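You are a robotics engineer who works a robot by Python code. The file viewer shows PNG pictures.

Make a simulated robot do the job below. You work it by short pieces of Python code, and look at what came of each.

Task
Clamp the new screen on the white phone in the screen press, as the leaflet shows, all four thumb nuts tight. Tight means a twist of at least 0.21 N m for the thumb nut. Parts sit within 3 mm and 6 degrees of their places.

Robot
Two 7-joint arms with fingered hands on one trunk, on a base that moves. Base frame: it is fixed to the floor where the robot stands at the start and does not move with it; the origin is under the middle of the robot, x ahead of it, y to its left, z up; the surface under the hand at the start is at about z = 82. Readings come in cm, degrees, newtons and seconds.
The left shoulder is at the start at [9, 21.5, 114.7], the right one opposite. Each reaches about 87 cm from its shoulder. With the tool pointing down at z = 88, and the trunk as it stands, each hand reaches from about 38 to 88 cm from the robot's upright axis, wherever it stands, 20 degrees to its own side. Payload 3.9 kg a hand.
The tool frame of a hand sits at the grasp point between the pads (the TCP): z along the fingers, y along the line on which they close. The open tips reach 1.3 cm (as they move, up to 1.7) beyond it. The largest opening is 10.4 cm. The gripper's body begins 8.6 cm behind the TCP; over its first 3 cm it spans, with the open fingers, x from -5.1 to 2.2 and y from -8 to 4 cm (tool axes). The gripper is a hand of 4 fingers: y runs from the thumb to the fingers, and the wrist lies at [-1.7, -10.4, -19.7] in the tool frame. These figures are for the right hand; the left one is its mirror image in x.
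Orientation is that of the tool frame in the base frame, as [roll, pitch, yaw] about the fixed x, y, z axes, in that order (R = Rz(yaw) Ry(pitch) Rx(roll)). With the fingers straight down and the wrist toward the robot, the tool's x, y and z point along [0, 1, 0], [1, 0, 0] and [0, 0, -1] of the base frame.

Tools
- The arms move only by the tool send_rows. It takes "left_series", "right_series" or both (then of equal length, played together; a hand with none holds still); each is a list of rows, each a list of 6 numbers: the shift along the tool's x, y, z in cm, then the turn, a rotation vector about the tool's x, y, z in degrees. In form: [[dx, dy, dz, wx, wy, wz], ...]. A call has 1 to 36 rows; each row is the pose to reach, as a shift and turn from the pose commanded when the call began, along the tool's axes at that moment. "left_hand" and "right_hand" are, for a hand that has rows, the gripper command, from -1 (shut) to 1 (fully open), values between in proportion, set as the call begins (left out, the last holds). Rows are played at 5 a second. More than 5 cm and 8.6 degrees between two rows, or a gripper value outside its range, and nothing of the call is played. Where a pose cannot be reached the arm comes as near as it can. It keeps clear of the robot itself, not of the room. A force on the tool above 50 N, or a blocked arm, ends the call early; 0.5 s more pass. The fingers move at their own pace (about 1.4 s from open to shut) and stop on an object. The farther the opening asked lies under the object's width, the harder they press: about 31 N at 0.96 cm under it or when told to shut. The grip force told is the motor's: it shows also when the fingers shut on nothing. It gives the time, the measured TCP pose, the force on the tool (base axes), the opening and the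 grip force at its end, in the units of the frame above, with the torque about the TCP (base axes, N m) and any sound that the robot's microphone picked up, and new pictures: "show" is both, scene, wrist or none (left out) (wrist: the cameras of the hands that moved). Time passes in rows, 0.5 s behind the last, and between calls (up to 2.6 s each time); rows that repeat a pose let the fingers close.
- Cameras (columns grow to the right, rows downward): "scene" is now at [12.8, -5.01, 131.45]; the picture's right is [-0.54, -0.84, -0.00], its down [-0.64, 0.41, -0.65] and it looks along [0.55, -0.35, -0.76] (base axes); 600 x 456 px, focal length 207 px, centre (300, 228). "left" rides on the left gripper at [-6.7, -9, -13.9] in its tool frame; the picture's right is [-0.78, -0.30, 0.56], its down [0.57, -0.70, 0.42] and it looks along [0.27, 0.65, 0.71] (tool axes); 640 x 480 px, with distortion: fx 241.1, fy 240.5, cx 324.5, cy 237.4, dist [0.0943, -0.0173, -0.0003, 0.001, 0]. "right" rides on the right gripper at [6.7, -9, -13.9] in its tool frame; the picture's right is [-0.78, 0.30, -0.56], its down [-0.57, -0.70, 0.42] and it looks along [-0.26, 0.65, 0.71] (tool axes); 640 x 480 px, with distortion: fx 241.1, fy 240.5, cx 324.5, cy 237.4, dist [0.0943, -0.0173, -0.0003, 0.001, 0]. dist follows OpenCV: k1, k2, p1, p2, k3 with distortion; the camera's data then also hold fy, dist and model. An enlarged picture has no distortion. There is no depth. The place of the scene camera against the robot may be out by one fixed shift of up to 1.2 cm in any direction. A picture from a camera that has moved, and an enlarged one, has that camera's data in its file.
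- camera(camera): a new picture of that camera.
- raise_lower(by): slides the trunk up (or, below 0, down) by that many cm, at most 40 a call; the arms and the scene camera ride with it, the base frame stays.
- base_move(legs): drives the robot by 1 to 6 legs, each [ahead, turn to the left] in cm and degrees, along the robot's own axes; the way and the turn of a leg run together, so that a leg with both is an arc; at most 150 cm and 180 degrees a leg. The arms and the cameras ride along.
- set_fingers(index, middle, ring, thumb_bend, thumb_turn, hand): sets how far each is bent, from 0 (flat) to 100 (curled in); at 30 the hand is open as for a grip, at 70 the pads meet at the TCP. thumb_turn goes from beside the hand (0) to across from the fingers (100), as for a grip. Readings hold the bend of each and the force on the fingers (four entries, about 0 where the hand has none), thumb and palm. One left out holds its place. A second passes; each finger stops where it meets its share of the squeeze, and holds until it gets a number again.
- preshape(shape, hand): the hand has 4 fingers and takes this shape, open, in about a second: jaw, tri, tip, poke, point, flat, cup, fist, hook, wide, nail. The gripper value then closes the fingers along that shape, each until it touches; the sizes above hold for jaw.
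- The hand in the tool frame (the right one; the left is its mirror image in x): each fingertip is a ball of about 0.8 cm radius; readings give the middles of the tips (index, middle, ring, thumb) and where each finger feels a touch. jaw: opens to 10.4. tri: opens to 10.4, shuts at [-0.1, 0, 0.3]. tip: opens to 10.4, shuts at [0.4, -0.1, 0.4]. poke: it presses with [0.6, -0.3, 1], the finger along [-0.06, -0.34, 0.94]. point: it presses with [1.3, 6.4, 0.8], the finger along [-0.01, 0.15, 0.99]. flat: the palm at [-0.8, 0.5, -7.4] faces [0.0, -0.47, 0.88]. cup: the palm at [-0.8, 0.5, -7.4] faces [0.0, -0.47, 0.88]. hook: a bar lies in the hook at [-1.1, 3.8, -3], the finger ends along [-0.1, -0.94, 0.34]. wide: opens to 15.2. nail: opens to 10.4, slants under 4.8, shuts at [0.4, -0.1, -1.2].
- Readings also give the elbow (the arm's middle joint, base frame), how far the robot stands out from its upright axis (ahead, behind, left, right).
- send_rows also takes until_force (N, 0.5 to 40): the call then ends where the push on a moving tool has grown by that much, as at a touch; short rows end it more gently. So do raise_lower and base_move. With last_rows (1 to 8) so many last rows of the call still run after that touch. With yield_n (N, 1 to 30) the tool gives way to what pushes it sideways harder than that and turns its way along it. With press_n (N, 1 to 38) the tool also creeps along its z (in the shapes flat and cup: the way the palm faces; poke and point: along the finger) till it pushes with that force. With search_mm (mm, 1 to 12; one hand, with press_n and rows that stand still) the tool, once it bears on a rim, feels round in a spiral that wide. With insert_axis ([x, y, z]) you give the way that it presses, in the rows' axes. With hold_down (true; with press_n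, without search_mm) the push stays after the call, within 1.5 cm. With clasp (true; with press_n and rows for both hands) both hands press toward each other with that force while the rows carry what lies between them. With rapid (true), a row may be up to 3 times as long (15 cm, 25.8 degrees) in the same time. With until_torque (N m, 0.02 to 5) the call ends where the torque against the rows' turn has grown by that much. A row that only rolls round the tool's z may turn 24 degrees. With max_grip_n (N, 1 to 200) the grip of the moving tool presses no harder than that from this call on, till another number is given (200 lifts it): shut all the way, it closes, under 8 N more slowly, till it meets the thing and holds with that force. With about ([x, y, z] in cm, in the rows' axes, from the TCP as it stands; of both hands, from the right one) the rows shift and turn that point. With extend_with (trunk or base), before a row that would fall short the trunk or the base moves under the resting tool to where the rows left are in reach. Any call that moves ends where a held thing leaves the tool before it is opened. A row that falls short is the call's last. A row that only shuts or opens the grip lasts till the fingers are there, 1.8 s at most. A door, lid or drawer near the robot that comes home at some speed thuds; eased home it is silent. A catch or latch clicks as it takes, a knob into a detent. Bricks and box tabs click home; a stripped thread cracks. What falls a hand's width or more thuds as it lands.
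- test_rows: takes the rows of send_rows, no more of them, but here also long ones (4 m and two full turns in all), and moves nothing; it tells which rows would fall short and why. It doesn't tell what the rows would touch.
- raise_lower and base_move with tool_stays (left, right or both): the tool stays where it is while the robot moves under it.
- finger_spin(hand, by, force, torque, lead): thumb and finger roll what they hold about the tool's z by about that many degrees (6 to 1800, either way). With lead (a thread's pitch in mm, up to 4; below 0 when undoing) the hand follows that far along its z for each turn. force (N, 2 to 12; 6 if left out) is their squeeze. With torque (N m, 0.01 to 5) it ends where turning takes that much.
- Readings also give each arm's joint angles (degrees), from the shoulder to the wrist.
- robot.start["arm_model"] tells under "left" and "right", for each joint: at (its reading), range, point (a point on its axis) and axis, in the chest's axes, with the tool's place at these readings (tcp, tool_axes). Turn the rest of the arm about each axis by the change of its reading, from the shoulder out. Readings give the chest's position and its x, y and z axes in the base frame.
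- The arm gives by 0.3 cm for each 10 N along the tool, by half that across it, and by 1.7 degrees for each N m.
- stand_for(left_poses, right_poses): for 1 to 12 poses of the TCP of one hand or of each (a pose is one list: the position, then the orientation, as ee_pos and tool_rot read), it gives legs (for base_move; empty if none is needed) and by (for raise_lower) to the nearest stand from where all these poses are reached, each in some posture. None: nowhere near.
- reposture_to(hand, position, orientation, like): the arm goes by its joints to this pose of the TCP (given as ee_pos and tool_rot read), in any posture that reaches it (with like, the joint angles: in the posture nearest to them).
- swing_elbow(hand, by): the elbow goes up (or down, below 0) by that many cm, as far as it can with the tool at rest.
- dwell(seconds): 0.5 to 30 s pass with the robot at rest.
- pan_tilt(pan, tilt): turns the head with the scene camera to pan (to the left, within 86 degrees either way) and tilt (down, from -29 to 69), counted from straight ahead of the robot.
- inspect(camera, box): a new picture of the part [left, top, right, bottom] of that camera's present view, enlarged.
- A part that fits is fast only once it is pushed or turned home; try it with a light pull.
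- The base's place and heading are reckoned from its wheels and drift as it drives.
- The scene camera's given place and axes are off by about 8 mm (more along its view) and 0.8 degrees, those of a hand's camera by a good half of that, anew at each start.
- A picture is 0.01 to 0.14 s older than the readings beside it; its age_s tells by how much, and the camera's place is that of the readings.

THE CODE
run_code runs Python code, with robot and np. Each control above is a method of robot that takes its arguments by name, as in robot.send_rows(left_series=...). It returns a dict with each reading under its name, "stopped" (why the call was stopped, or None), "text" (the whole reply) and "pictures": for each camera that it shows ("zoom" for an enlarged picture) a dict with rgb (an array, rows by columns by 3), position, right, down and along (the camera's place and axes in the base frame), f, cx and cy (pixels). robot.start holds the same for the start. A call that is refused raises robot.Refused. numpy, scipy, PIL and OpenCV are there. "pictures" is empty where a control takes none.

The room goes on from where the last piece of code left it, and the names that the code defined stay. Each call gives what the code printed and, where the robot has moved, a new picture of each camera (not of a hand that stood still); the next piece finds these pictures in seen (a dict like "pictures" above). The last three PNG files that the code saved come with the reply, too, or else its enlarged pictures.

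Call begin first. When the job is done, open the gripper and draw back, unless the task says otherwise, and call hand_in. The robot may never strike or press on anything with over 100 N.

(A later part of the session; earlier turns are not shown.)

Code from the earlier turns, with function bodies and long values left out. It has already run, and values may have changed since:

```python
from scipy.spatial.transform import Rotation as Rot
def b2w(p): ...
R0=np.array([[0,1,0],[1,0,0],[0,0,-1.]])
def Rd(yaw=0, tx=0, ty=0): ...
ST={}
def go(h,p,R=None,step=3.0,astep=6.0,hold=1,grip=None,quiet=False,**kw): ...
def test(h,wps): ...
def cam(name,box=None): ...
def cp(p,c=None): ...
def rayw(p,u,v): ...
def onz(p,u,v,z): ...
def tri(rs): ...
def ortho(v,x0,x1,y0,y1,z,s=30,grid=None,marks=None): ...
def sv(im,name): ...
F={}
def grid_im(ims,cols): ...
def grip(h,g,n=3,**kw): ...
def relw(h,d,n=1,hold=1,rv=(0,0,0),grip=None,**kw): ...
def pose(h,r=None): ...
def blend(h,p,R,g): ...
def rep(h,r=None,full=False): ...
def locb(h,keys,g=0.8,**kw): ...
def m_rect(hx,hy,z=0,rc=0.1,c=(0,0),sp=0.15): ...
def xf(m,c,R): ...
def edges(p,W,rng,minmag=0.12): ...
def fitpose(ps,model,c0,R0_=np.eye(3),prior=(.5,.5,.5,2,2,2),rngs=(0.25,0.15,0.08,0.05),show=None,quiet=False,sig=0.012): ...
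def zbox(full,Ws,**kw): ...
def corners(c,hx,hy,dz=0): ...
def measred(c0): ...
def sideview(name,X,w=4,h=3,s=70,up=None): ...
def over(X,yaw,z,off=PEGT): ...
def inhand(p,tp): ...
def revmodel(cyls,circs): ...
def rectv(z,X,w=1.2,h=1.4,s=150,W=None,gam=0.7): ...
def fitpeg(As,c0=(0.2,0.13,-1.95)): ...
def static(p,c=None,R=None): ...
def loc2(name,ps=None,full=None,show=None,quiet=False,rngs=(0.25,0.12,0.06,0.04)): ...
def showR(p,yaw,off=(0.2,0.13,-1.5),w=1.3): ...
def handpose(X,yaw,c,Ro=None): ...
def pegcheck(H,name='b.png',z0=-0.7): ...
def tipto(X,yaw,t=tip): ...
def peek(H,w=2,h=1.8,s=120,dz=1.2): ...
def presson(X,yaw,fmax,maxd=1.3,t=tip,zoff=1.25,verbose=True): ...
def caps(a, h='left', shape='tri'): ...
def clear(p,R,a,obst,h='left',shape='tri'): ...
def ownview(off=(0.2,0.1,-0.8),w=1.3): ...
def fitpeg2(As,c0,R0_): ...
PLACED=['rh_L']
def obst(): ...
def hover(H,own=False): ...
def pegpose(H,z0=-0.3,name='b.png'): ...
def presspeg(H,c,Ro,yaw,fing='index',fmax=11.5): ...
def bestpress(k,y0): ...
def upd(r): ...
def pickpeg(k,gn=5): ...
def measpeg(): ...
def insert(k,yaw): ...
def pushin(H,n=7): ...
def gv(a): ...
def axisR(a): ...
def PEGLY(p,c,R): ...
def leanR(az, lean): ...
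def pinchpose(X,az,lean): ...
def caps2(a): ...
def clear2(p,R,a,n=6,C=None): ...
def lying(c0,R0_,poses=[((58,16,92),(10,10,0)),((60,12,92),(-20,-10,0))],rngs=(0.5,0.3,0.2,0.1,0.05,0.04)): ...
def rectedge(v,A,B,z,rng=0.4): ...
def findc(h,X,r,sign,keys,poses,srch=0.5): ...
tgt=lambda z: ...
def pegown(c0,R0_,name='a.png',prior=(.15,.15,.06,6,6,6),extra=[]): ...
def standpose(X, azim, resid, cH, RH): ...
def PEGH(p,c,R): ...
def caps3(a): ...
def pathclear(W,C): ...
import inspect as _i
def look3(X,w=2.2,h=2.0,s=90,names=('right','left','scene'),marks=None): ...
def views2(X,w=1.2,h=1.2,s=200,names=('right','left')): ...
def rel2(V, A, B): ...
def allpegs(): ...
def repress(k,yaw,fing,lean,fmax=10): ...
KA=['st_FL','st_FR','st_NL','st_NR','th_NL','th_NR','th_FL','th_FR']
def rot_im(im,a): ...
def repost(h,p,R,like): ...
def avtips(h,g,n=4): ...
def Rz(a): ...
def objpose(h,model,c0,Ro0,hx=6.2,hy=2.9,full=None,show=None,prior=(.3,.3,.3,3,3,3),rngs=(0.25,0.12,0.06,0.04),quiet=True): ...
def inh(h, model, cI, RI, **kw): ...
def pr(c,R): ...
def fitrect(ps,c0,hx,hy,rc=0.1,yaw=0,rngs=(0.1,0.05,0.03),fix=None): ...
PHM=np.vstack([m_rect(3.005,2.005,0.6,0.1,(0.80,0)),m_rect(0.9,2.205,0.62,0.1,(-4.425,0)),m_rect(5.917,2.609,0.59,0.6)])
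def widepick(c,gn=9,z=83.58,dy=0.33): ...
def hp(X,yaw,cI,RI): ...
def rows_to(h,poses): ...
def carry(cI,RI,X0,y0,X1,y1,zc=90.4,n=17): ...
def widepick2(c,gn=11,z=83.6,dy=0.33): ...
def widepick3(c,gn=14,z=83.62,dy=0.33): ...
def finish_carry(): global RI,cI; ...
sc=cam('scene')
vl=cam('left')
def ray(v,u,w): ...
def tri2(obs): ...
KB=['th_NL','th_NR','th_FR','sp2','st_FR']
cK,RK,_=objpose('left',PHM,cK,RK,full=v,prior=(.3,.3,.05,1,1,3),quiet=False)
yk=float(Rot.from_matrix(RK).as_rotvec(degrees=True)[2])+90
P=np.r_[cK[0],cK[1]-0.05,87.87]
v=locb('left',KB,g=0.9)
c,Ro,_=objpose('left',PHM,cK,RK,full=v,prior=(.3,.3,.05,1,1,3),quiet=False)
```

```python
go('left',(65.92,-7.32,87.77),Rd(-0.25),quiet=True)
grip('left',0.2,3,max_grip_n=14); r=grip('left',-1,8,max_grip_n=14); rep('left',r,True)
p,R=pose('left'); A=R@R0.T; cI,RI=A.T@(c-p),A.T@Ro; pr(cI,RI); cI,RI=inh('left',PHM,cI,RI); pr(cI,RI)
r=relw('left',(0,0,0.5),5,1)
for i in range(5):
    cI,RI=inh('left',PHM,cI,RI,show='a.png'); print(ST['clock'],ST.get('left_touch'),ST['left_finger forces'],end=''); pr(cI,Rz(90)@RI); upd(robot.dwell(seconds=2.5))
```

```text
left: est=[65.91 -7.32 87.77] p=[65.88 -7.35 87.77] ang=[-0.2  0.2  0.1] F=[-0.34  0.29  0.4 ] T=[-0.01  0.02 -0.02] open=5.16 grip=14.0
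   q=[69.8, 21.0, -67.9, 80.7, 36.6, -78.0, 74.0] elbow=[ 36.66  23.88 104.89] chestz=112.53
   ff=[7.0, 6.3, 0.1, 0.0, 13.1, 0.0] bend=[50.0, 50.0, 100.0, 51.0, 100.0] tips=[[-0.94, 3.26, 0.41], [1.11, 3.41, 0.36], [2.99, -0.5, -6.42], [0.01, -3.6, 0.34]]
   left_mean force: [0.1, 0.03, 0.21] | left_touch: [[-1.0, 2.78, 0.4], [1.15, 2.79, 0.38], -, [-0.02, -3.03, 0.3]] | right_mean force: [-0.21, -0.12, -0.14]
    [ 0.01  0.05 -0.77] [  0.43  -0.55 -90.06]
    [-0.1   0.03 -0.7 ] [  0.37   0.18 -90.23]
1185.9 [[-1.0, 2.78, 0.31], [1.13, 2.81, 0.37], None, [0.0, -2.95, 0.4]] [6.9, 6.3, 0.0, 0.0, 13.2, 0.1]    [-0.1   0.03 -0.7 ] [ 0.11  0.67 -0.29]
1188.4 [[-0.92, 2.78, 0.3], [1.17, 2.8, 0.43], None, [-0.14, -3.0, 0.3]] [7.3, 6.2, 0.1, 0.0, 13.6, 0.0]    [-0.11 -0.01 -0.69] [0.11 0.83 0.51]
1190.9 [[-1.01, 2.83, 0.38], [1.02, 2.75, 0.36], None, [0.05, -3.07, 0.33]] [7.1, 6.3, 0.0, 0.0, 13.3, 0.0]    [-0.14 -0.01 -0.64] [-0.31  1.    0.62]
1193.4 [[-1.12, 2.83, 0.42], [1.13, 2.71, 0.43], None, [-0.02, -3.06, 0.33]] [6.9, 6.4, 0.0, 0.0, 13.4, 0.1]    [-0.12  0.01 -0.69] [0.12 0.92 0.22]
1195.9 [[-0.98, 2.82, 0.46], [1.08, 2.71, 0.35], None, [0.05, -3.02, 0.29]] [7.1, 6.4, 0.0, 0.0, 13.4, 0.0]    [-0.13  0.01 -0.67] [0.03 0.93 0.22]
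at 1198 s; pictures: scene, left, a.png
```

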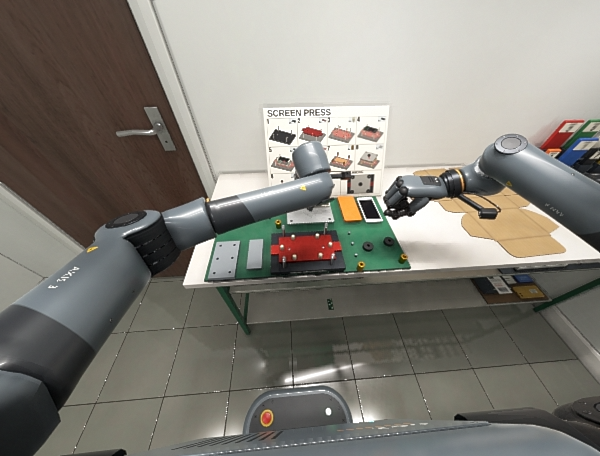

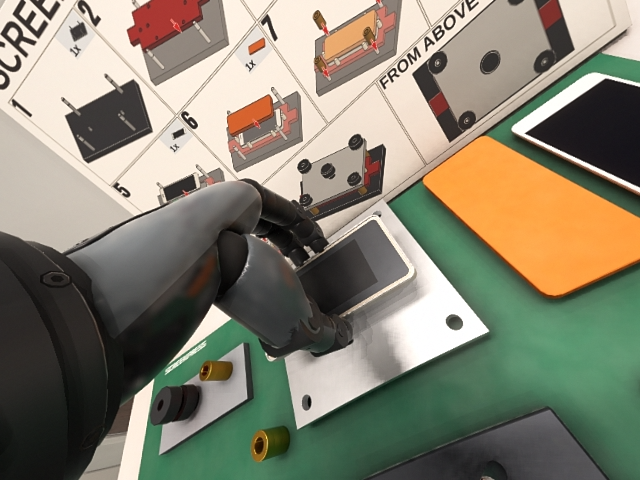

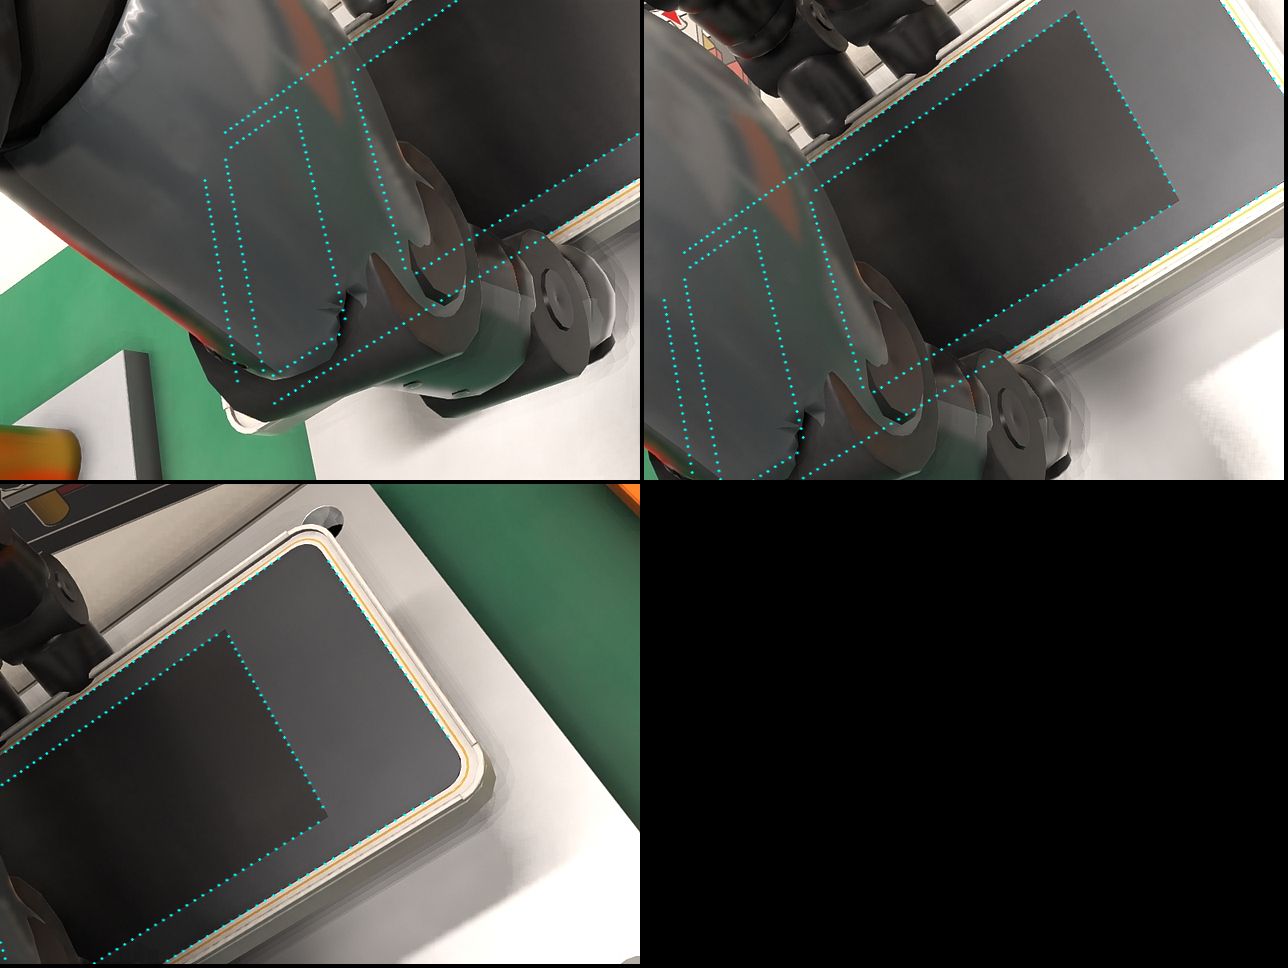

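```python
cI=np.array([-0.12,0.01,-0.68]); RI=Rz(-90)@np.eye(3); RI=Rz(-90)@Rot.from_rotvec([0.1,0.9,0.2],degrees=True).as_matrix()
PCX=np.array([48.89,-4.66,85.29])
_static0=static
def static(p,c=None,R=None):
    pm=revmodel([(0.5,0.1,1.05)],[(0.375,1.29,'far'),(0.5,1.09,'near')])
    return np.vstack([_static0(p)]+[xf(pm(p,F[k],np.eye(3)),F[k],np.eye(3))[::2] for k in PLACED])
go('left',*hp((65.9,-7.3,91),-90,cI,RI),step=1,quiet=True)
go('left',*hp(PCX+[0,0,5.7],-90,cI,RI),step=1.5,quiet=True)
r=go('left',*hp(PCX+[0,0,2.0],-90,cI,RI),step=0.6,quiet=True,until_force=2)
def both(model,c0,Ro0,hx=6.2,hy=2.9,prior=(.2,.2,.2,2,2,2),rngs=(0.15,0.08,0.04),show=None,h='left',sep=True):
    vs=[loc2(n,quiet=True) for n in('left','right')]; Z_=[]
    for v in vs:
        Z_.append([zbox(v,corners(np.zeros(3),hx/3+.3,hy+.3,0.9)@Ro0.T+c0+Ro0@[dx,0,0],pad=0) for dx in(-hx*2/3,0,hx*2/3)])
    blend(h,*vs[0 if h=='left' else 1]['true'],0.9)
    if sep:
        for n,zz in zip('LR',Z_): c,Ro=fitpose(zz,model,c0,Ro0,prior=prior,rngs=rngs,quiet=True); print('  ',n,end=''); pr(c-PCX,Rz(90)@Ro)
    c,Ro=fitpose(Z_[0]+Z_[1],model,c0,Ro0,prior=prior,rngs=rngs,quiet=True,show=show); print('   both',end=''); pr(c-PCX,Rz(90)@Ro)
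    return c,Ro,vs,Z_
def nowobj(h,cI,RI):
    p,R=pose(h); A=R@R0.T; return p+A@cI,A@RI
c,Ro,vs,Z_=both(PHM,*nowobj('left',cI,RI),show='a.png'); print(nowobj('left',cI,RI)[0]-PCX)
```

```text
L    [ 0.01 -0.02  2.  ] [-0.32 -1.25 -1.03]
   R    [-0.01 -0.06  2.07] [-0.99 -0.19 -0.61]
   both    [0.02 0.   2.01] [-0.45 -0.48 -0.75]
[-0.   -0.06  2.05]
at 1204 s; pictures: scene, left, a.png
```

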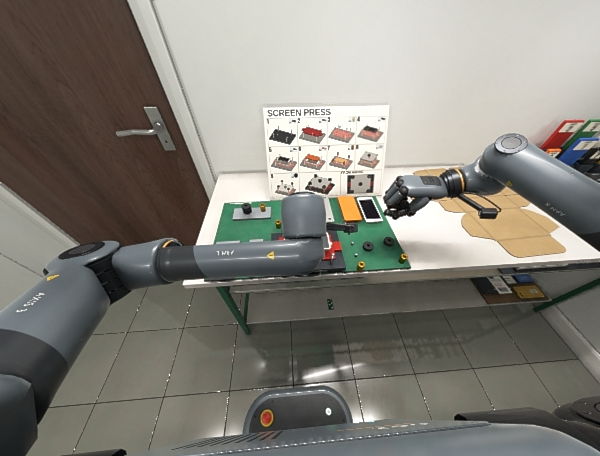

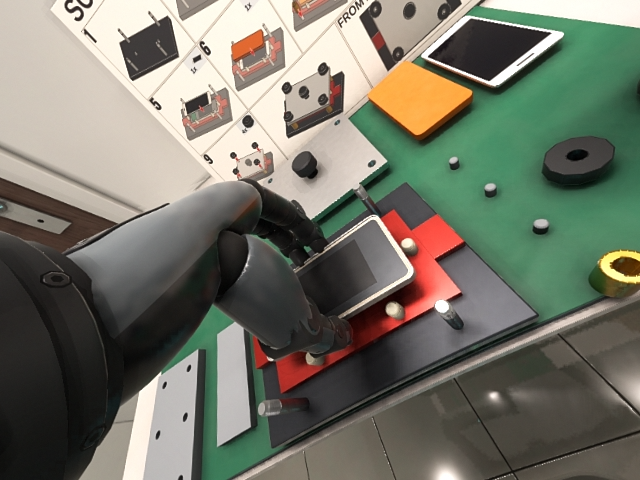

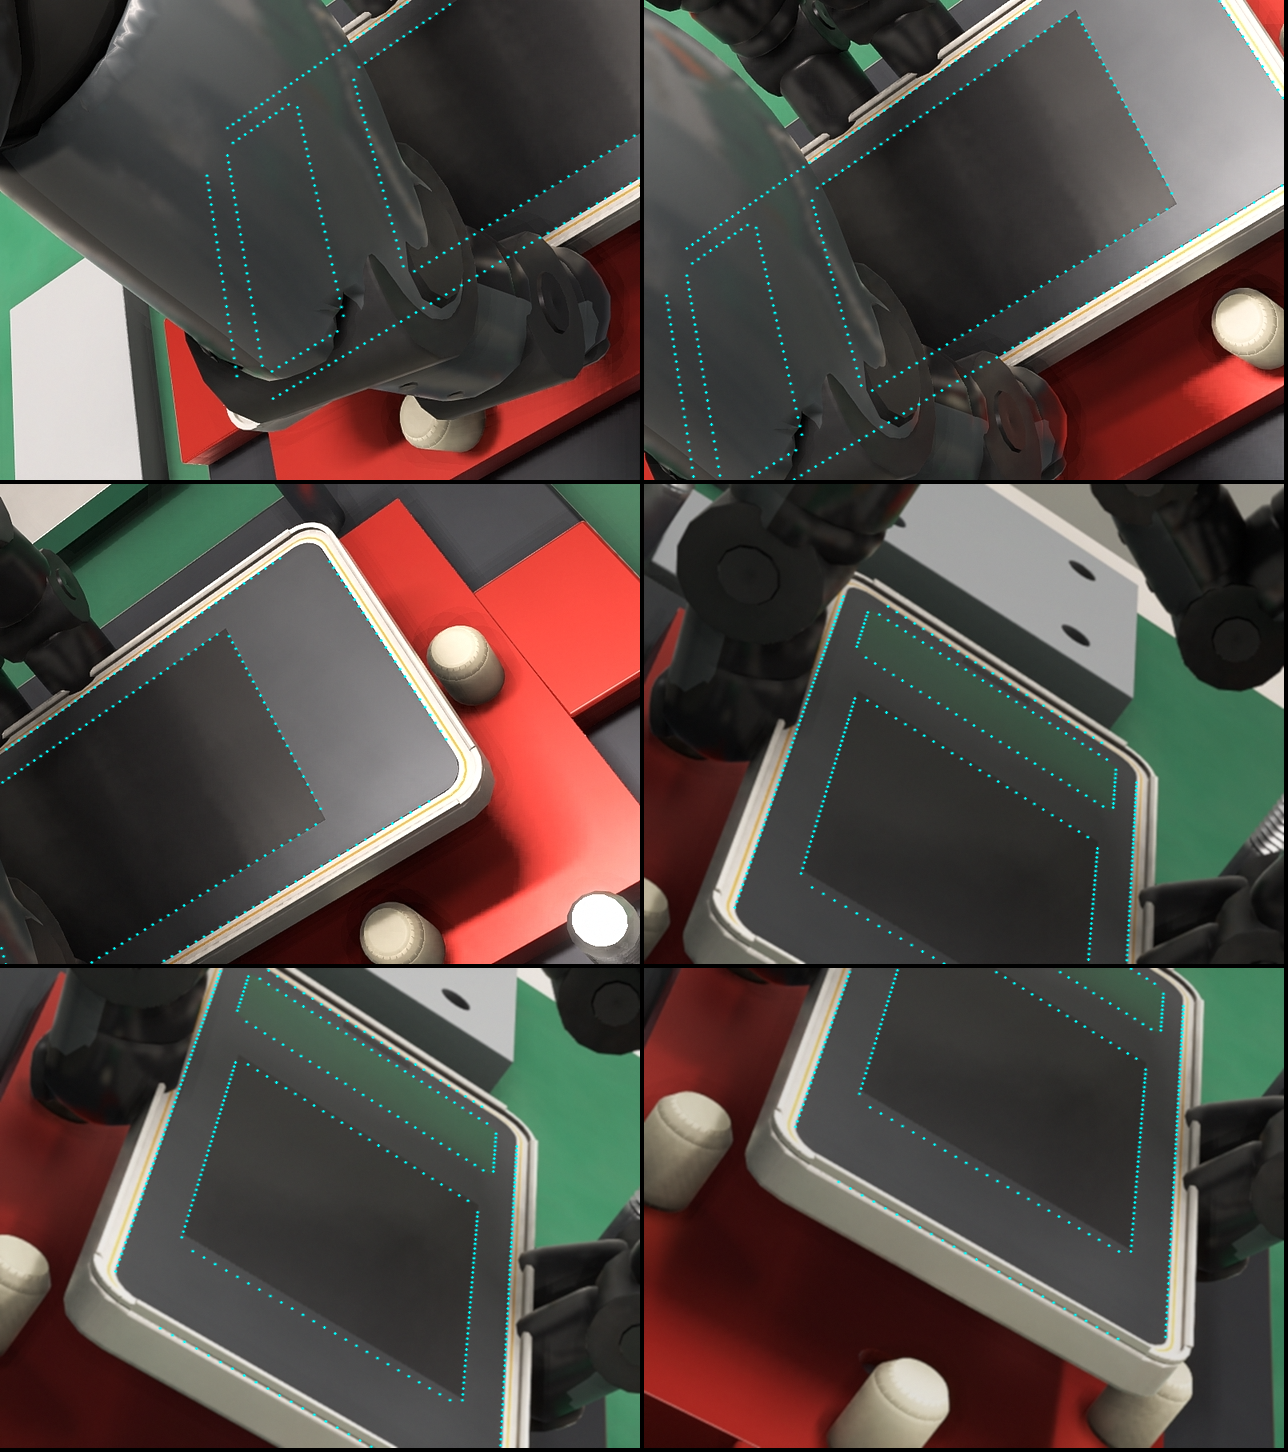

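```python
def fixto(h,c,Ro,ct,Rt,step=0.3,gain=1.0,**kw):
    p,R=pose(h); dR=Rot.from_rotvec(gain*Rot.from_matrix(Rt@Ro.T).as_rotvec()).as_matrix()
    return go(h,np.array(ct)+dR@(p-c),dR@R,step=step,quiet=True,**kw)
fixto('left',c,Ro,PCX+[0,0,1.48],Rz(-90),until_force=1.5)
c,Ro,vs,Z_=both(PHM,PCX+[0,0,1.48],Rz(-90))
def pegviews(vs,keys,dz=1.2,w=1.2,s=110):
    return [rectv(zbox(v,corners(F[k]+[0,0,0.2],1.1,1.1,2.2),pad=0,minw=30),F[k]+[0,0,dz],w,w,s) for v,k in zip(vs,keys)]
vl,vr=vs; sv(grid_im(pegviews([vl,vl,vr,vr,vr,vr],['rh_R','rh_NR','rh_R','rh_NR','rh_FR','rh_NL'],s=140),3),'a.png')
```

```text
L    [0.01 0.03 1.34] [ 0.25 -0.52  0.45]
   R    [0.   0.16 1.47] [ 0.24 -0.7   0.44]
   both    [0.   0.02 1.46] [0.28 0.07 0.75]
at 1205 s; pictures: scene, left, a.png
```

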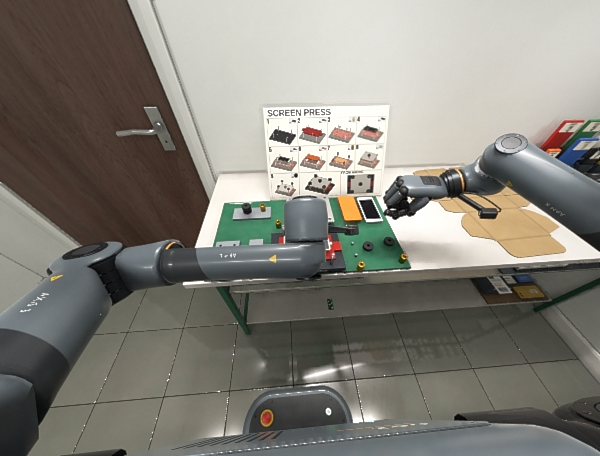

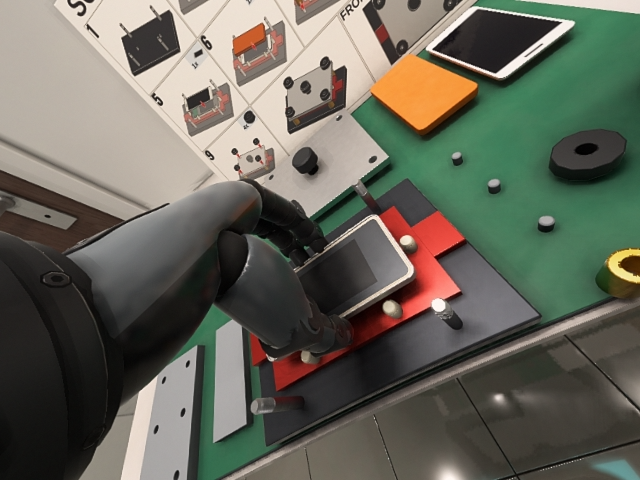

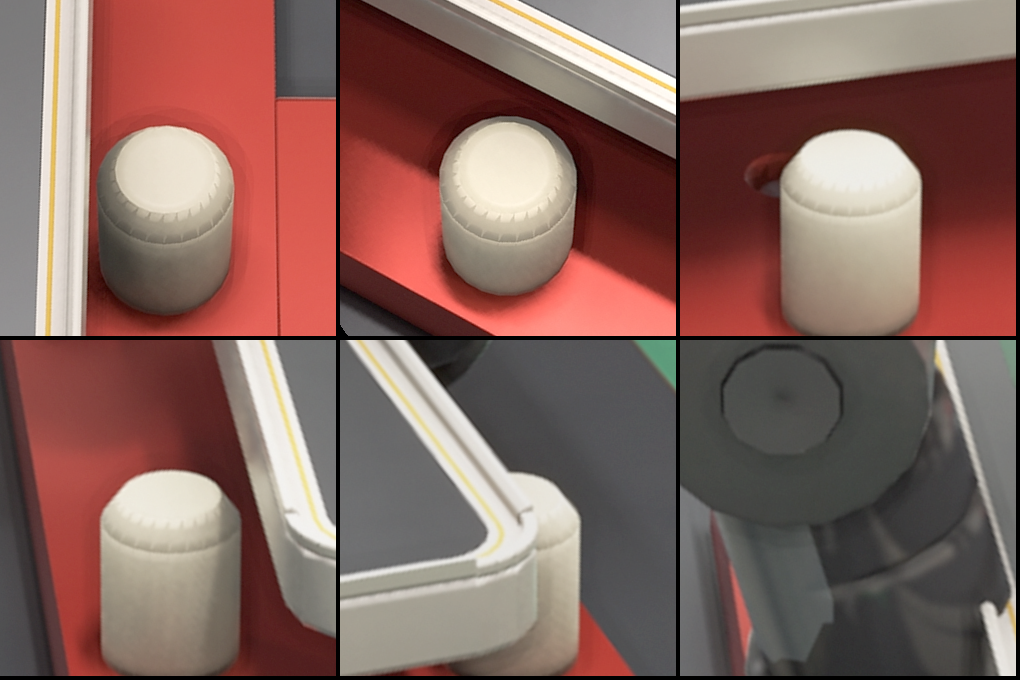

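```python
relw('left',(0,0,0),1,0,rv=(0,0,-0.35))
r=relw('left',(0,0,-0.82),14,1,until_force=2.0); rep('left',r)
c,Ro,vs,Z_=both(PHM,*nowobj('left',cI,RI))
vl,vr=vs; sv(grid_im(pegviews([vl,vl,vr,vr,vr,vr],['rh_R','rh_NR','rh_R','rh_NR','rh_FR','rh_NL'],s=140),3),'a.png')
```

```text
left: est=[49.02 -4.67 86.98] p=[48.98 -4.76 86.98] ang=[ 0.4 -0.1 -0.4] F=[-0.48  0.88  0.  ] T=[-0.03 -0.   -0.02] open=5.12 grip=14.5
   left_touch: [[-1.01, 2.81, 0.36], [1.14, 2.79, 0.39], -, [0.01, -3.04, 0.33]] | stopped in row 9 (left hand): the force on the tool changed by as much as was asked; the commanded pose now lies on the row's line, as far along as the tool got
   L    [-0.02 -0.08  1.05] [ 0.18 -0.83  0.42]
   R    [-0.01 -0.11  1.07] [-0.23 -0.    0.77]
   both    [ 0.01 -0.06  1.01] [ 0.32 -0.35  0.6 ]
at 1208 s; pictures: scene, left, a.png
```

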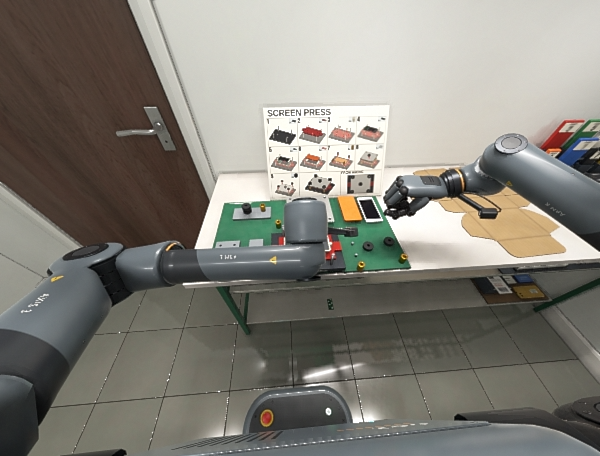

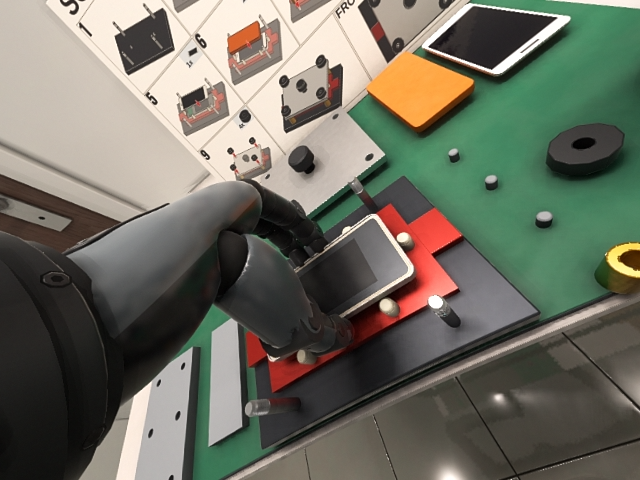

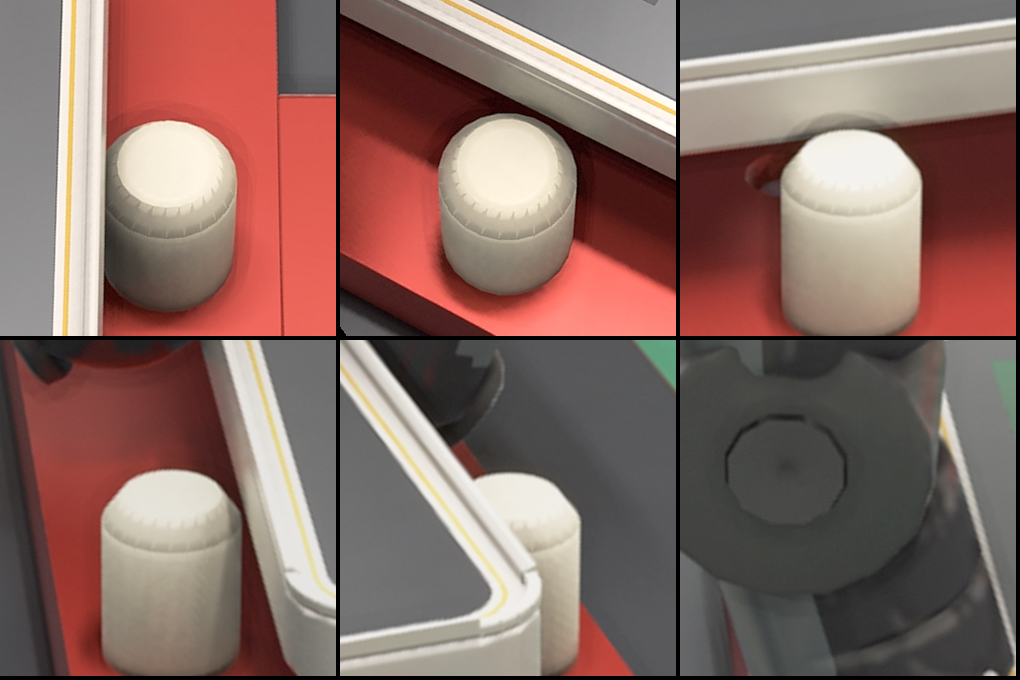

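```python
relw('left',(0,0.07,0.0),2,2,rv=(0,0,-0.4)); print(ST['left_mean force'])
for i in range(4):
    r=relw('left',(0,0,-0.1),2,2); f=ST['left_mean force']; print(f,b2w(ST['left_torque']),ST.get('left_touch'))
    if f[2]>1.5: break
c,Ro,vs,Z_=both(PHM,*nowobj('left',cI,RI))
vl,vr=vs; sv(grid_im(pegviews([vl,vl,vr,vr,vr,vr],['rh_R','rh_NR','rh_R','rh_NR','rh_FR','rh_NL'],dz=0.9,s=140),3),'a.png')
```

```text
[0.08, -0.38, -1.02]
[0.19, -0.48, -0.92] [0.01 0.02 0.03] [[-0.99, 2.84, 0.36], [1.14, 2.86, 0.47], None, [0.0, -2.95, 0.31]]
[0.49, 0.1, -0.89] [-0.01  0.02 -0.03] [[-1.0, 2.76, 0.37], [1.12, 2.74, 0.46], None, [0.06, -3.03, 0.33]]
[-0.03, 0.06, -1.01] [0.   0.02 0.  ] [[-1.04, 2.8, 0.4], [1.11, 2.84, 0.34], None, [-0.02, -2.98, 0.32]]
[0.58, -0.49, -0.91] [-0.04  0.02  0.02] [[-0.94, 2.83, 0.37], [1.12, 2.79, 0.42], None, [0.04, -2.94, 0.28]]
   L    [ 0.08 -0.02  0.65] [ 0.71 -0.43 -0.36]
   R    [ 0.06 -0.    0.68] [-0.33  0.78  0.16]
   both    [0.06 0.01 0.68] [0.25 0.76 0.26]
at 1213 s; pictures: scene, left, a.png
```

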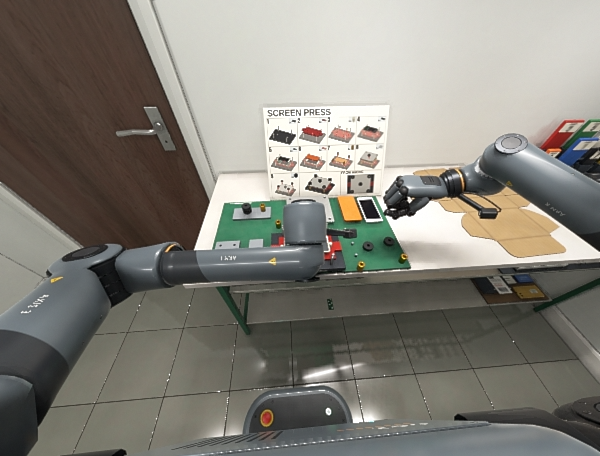

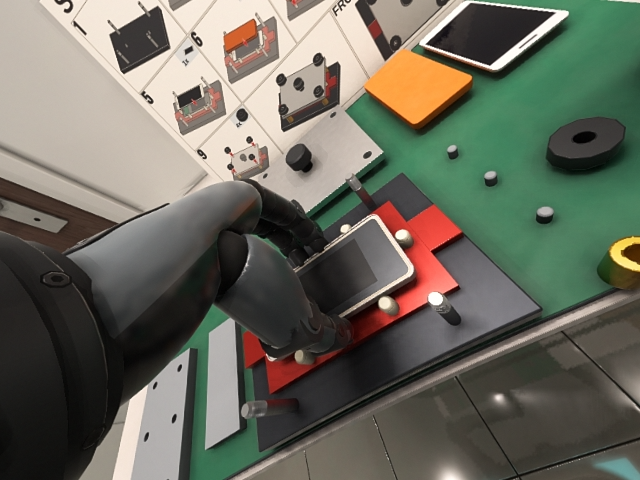

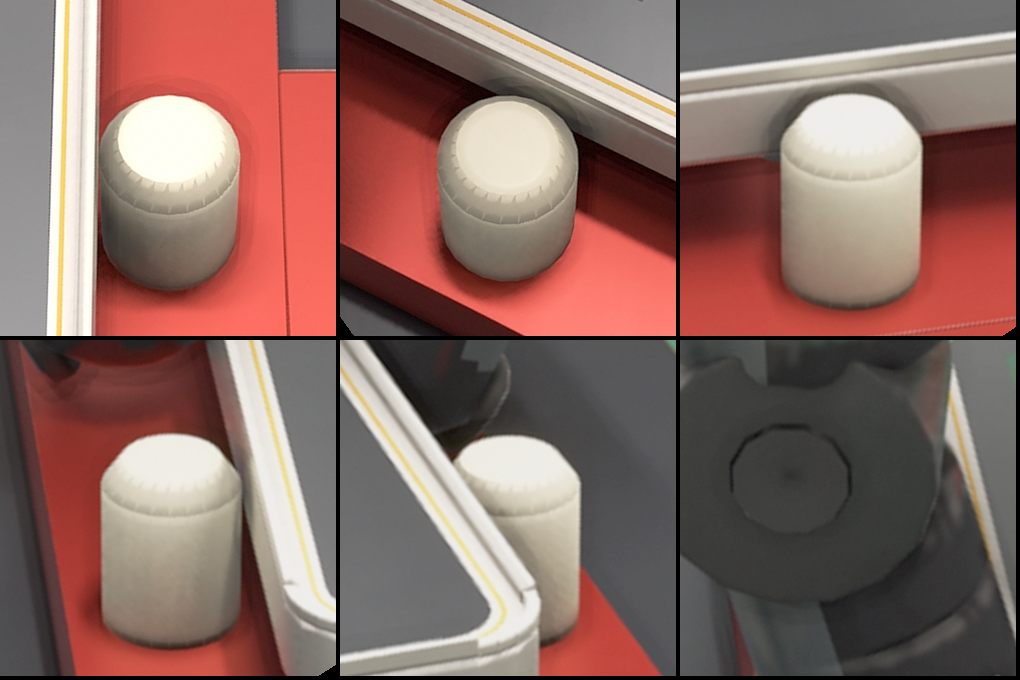

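```python
r=relw('left',(-0.05,0,-0.35),8,1,until_force=1.5); rep('left',r)
if r['stopped']: relw('left',(0,0,0.04),1,1)
for gn in(4,1.5):
    grip('left',-1,4,max_grip_n=gn); print(gn,ST['left_finger forces'],ST['left_mean force'],ST.get('left_touch'))
r=grip('left',0.32,5); rep('left',r)
relw('left',(0,0,3),5,1,until_force=3)
c,Ro,vs,Z_=both(PHM,PCX,Rz(-90),show='a.png')
```

```text
left: est=[48.98 -4.69 86.49] p=[49.01 -4.62 86.49] ang=[-0.1 -0.2 -0.3] F=[-0.17  0.15  0.5 ] T=[-0.04  0.01  0.03] open=5.13 grip=14.1
   left_touch: [[-1.03, 2.82, 0.43], [1.14, 2.9, 0.47], -, [-0.01, -3.02, 0.29]] | stopped in row 7 (left hand): the force on the tool changed by as much as was asked; the commanded pose now lies on the row's line, as far along as the tool got
4 [2.3, 2.2, 0.1, 0.1, 4.5, 0.0] [0.09, -0.12, -0.86] [[-0.92, 2.79, 0.36], [1.09, 2.8, 0.42], None, [0.0, -2.95, 0.31]]
1.5 [1.8, 1.5, 0.0, 0.1, 2.2, 0.0] [0.41, -0.06, -0.83] [[-1.05, 2.75, 0.36], [1.05, 2.88, 0.32], None, [0.03, -3.11, 0.37]]
left: est=[48.99 -4.68 86.53] p=[48.96 -4.63 86.53] ang=[-0.1 -0.3 -0.4] F=[ 0.24  0.21 -0.3 ] T=[-0.    0.01 -0.02] open=7.03 grip=0.1
   left_mean force: [0.18, 0.14, -0.34] | right_mean force: [0.05, 0.13, -0.13]
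   L    [-0.03 -0.01 -0.  ] [0.08 0.2  0.06]
   R    [-0.    0.15 -0.06] [-0.04 -0.08 -0.01]
   both    [-0.04 -0.02  0.03] [-0.43 -0.15 -0.06]
at 1221 s; pictures: scene, left, a.png
```

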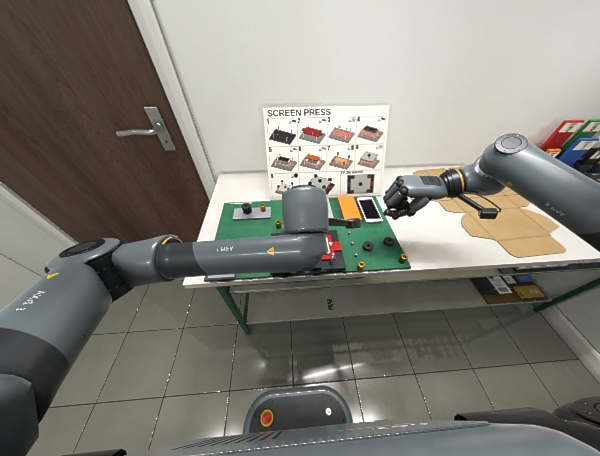

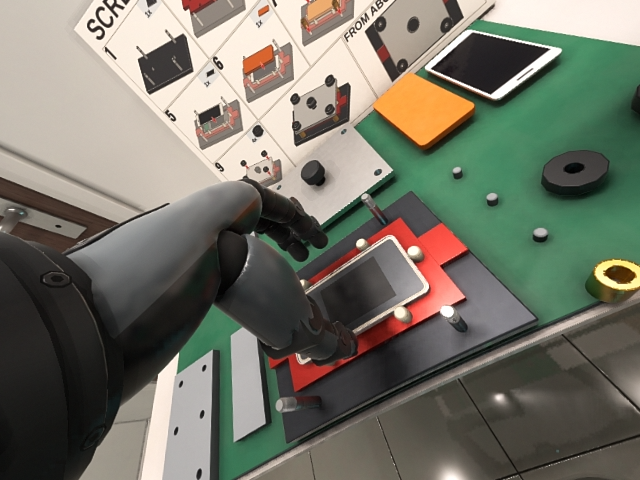

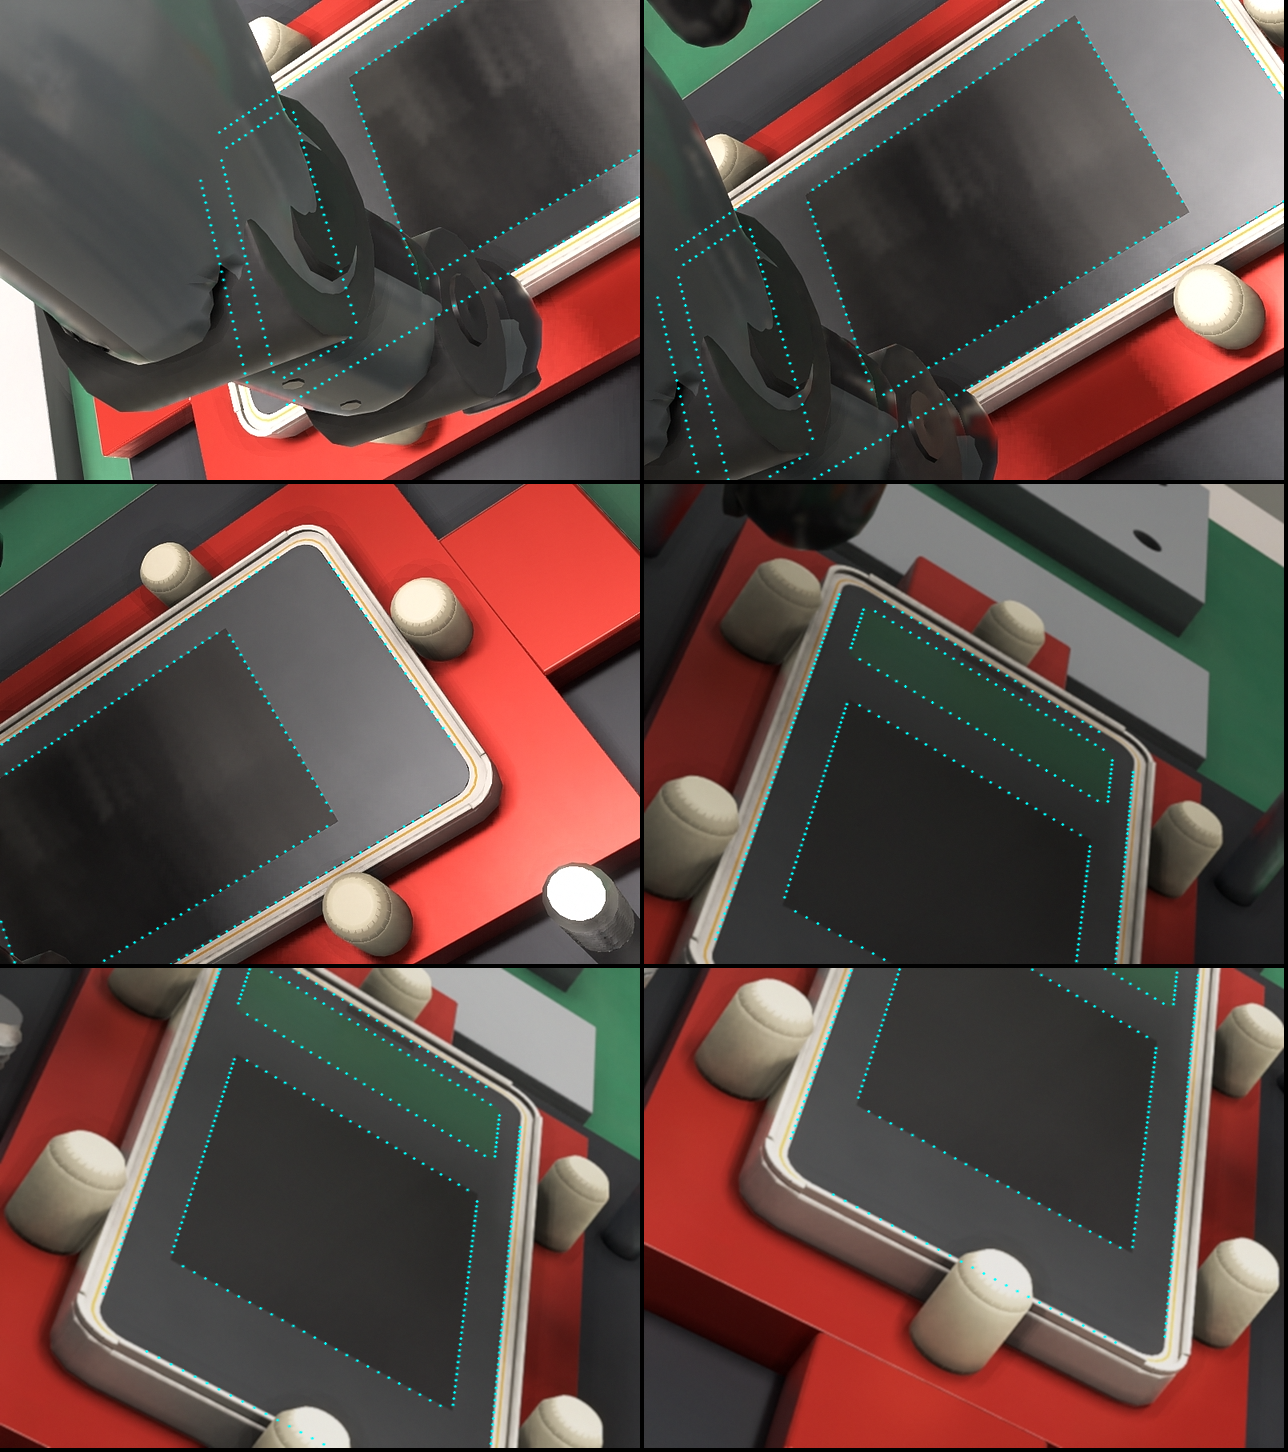

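```python
PHC,PHR=c,Ro
go('right',(48,-42,102),Rd(80,-20,0),quiet=True); rep('right',None,True)
SC0=np.array([65.05,-27.95,84.02]); PD0=np.array([65.7,-20.95,84.42])
VS=[]
go('left',(52,-5,95),Rd(0),quiet=True)
for p,a in [((66,-14,92),(0,0,0)),((65,-17,93),(-40,10,0)),((62,-18,91),(-75,0,0)),((68,-16,95),(-10,20,0))]:
    t=test('left',[(p,Rd(*a))]).split('\n')[0]
    if 'every' not in t: print(t); continue
    go('left',p,Rd(*a),quiet=True)
    v=locb('left',KA+['sp3','n3','n4'])
    VS.append([[zbox(v,corners(C0+[dx,0,-1.1],2.4,3.2,1.2),pad=0) for dx in(-4.3,0,4.3)] for C0 in(SC0,PD0)])
sv(np.hstack([ortho(zz[0]+zz[1],58,73,-32,-17,84.05,21,1) for zz in VS]),'a.png')
```

```text
right: est=[ 47.95 -42.02 102.02] p=[ 47.89 -42.05 102.06] ang=[ 80.05 -19.9   -0.31] F=[ 0.81 -0.64  0.5 ] T=[-0.02  0.01 -0.01] open=0.0 grip=0.0
   q=[13.4, 88.6, 1.8, 84.2, 143.6, -91.0, -73.7] elbow=[ 12.48 -50.73 113.1 ] chestz=113.14
   ff=[0.1, 0.1, 0.0, 0.1, 0.0, 0.0] bend=[99.0, 100.0, 100.0, 85.0, 85.0] tips=[[0.92, -0.42, -5.6], [-1.1, -0.7, -5.61], [-2.98, -0.97, -6.06], [2.13, 1.61, -1.84]]
  loc left [ 66.03 -13.89  92.03] [-0.08 -0.16  0.2 ] adj [-0.1  -0.02 -0.02 -0.    0.06  0.04]
  loc left [ 65.01 -17.13  93.01] [-39.68  10.07  -0.43] adj [-0.09 -0.02  0.02 -0.01  0.05  0.02]
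  loc left [ 61.96 -17.96  90.99] [-75.02  -0.01   0.13] adj [-0.06 -0.13 -0.08 -0.01  0.03  0.03]
left hand would fall short: row 1 (row 1: the arm is stretched; short by 1.5 cm and 12.0 degrees; no clear posture reaches the last pose from here; it does with the base 10.0 cm ahead and 0.0 to the left; it does with the tool turned by [-16.0, -25.0, 0.0] degrees about the base axes; with extend_with the robot looks for a place from which the rows are in reach)
at 1230 s; pictures: scene, right, left, a.png
```

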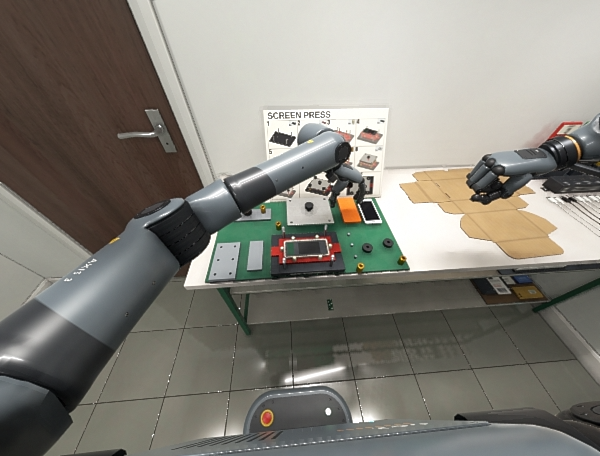

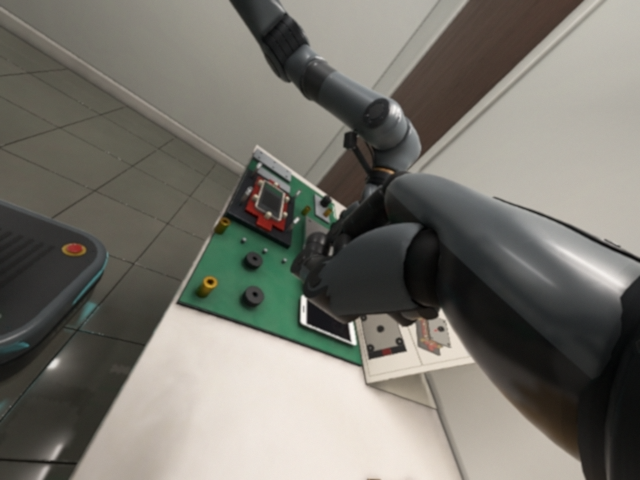

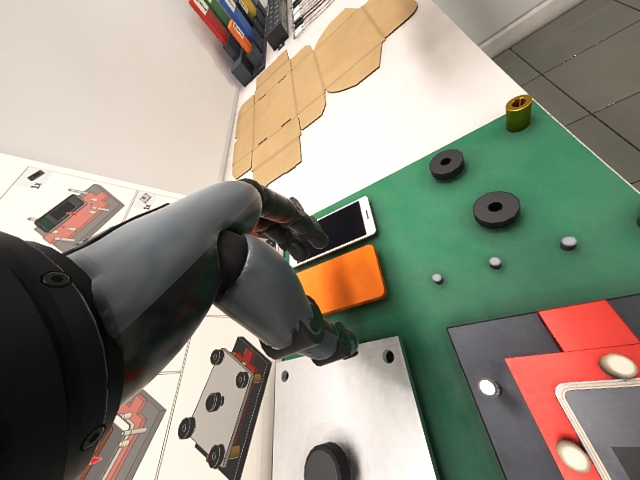

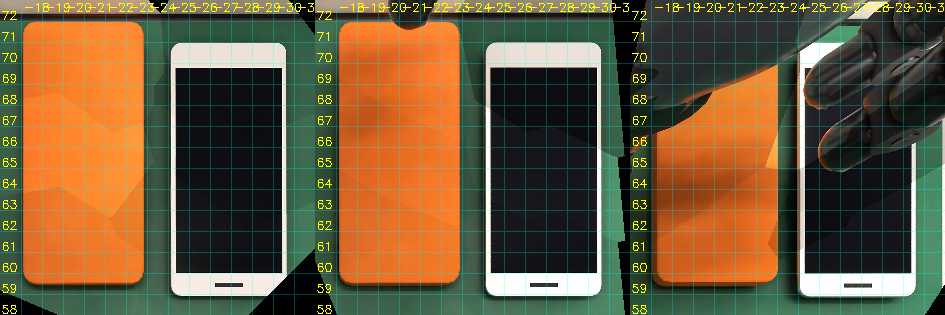

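```python
zS=[z for zz in VS[:2] for z in zz[0]]; zP=[z for zz in VS[:2] for z in zz[1]]
zS3=[z for zz in VS for z in zz[0]]
d_=fitrect(zS3,(64.9,-27.9,84.03),4.88,2.53,0.1); o_=fitrect(zS3,(65.0,-27.9,84.02),6.05,2.76,0.6); s_=fitrect(zS3,(59.45,-27.9,84.03),0.09,0.66,0.02,rngs=(0.05,0.03))
p_=fitrect([z for zz in VS for z in zz[1]],(65.75,-20.97,84.42),6.15,2.85,0.7)
vr=cam('right'); vl=cam('left'); sc=cam('scene')
ims=[rectv(zbox(v,corners(np.array(X)-[0,0,1.2],1.8,1.8,2),pad=0,minw=30),X,2,1.5,110) for v,X in[(vl,(59.3,-24.5,83.8)),(vr,(59.3,-30,83.8)),(sc,(59.3,-24.5,83.8)),(vr,(70.5,-30.5,83.8))]]
sv(grid_im(ims,2),'a.png')
```

```text
rect [64.944, -27.906, 83.962, 4.905, 2.545, 0.048] inl 985 / 1006
  rect [64.998, -27.899, 83.96, 6.057, 2.759, 0.065] inl 912 / 937
  rect [59.465, -27.924, 83.938, 0.096, 0.665, 0.044] inl 83 / 83
  rect [65.686, -20.943, 84.463, 6.154, 2.831, 0.068] inl 778 / 804
at 1230 s; pictures: a.png
```

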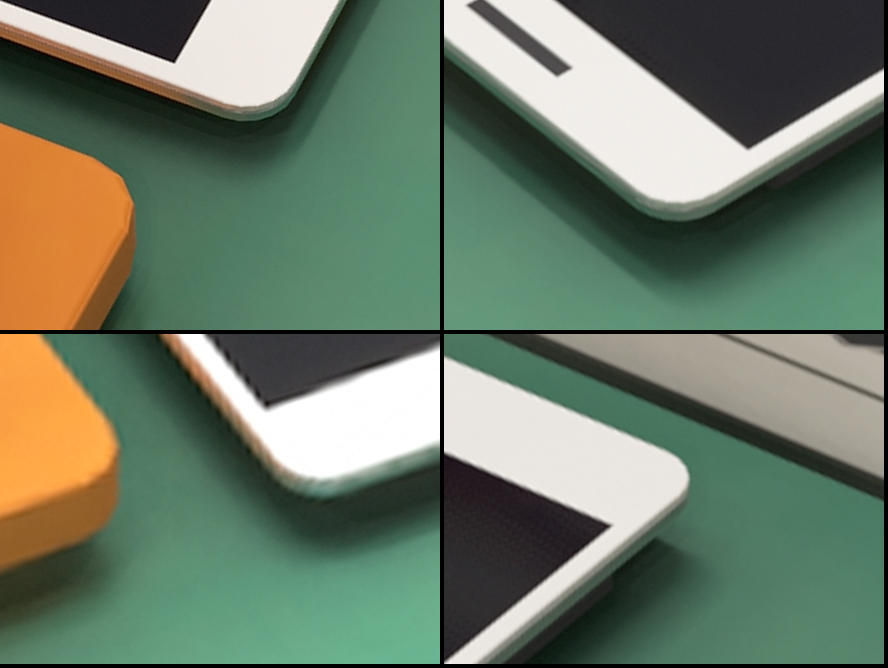

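```python
SCM=np.vstack([m_rect(4.905,2.545,0.24,0.1,(-0.055,0)),m_rect(6.057,2.759,0.24,0.6),m_rect(0.096,0.665,0.24,0.02,(-5.53,0),0.1)])
SCC=np.array([65.0,-27.9,83.72])
go('left',(54,-12,97),Rd(-30),quiet=True,grip=-1,max_grip_n=5)
OBS_L1=((49,-19,93),Rd(0,-25,0)); print(test('left',[OBS_L1]).split('\n')[0])
go('left',*OBS_L1,quiet=True); rep('left',None,True)
r=upd(robot.preshape(shape='tri',hand='right'))
for g in(1,0.6,0.3,0.15,0.05): grip('right',g,5); print(g,ST['right_opening'],ST['right_fingertips'])
print(test('right',[((60,-34,96),Rd(90)),((65,-28,92),Rd(90)),((65,-28,84),Rd(90)),((65,-28,92),Rd(90)),((56,-16,93),Rd(45)),((48.9,-4.66,93),Rd(0)),((48.9,-4.66,86.5),Rd(0))]))
```

```text
every row is in reach
left: est=[ 49.01 -19.    92.95] p=[ 49.03 -18.99  92.87] ang=[  0.28 -25.2    0.1 ] F=[-0.17  0.15 -0.6 ] T=[-0.01 -0.04  0.  ] open=0.0 grip=5.2
   q=[68.4, 6.6, -81.0, 100.4, 4.8, -103.9, 98.2] elbow=[ 35.11  17.13 102.41] chestz=113.15
   ff=[0.0, 0.0, 0.0, 0.0, 0.0, 0.1] bend=[70.0, 72.0, 100.0, 70.0, 100.0] tips=[[-0.74, 0.43, 0.42], [1.11, 0.16, 0.33], [3.03, -0.44, -6.36], [0.07, -0.68, 0.38]]
1 9.66 [[1.22, 5.9, 0.28], [-1.13, 5.95, 0.43], [-3.0, -0.7, -5.31], [-0.06, -6.08, 0.1]]
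0.6 8.31 [[1.08, 4.95, 0.4], [-1.1, 4.94, 0.35], [-3.0, -0.7, -5.31], [-0.02, -4.98, 0.29]]
0.3 6.85 [[1.07, 4.11, 0.4], [-1.18, 4.02, 0.41], [-3.0, -0.7, -5.31], [-0.03, -4.14, 0.33]]
0.15 5.81 [[1.05, 3.79, 0.42], [-1.13, 3.76, 0.37], [-3.0, -0.7, -5.31], [0.06, -3.9, 0.37]]
0.05 5.46 [[1.05, 3.46, 0.39], [-1.0, 3.48, 0.39], [-3.0, -0.76, -5.24], [0.03, -3.63, 0.29]]
right hand would fall short: row 6, 7 (row 6: the arm would meet the other arm; short by 9.0 cm and 31.0 degrees; the last pose is in reach with the trunk moved by -5.0 cm; with extend_with the robot looks for a place from which the rows are in reach)
right fingertips at the last pose, as now bent (base frame): [[46.9, -23.5, 86.1], [46.1, -25.5, 86.1], [41.5, -25.6, 91.8], [40.0, -21.7, 86.2]]
at 1242 s; pictures: scene, right, left
```

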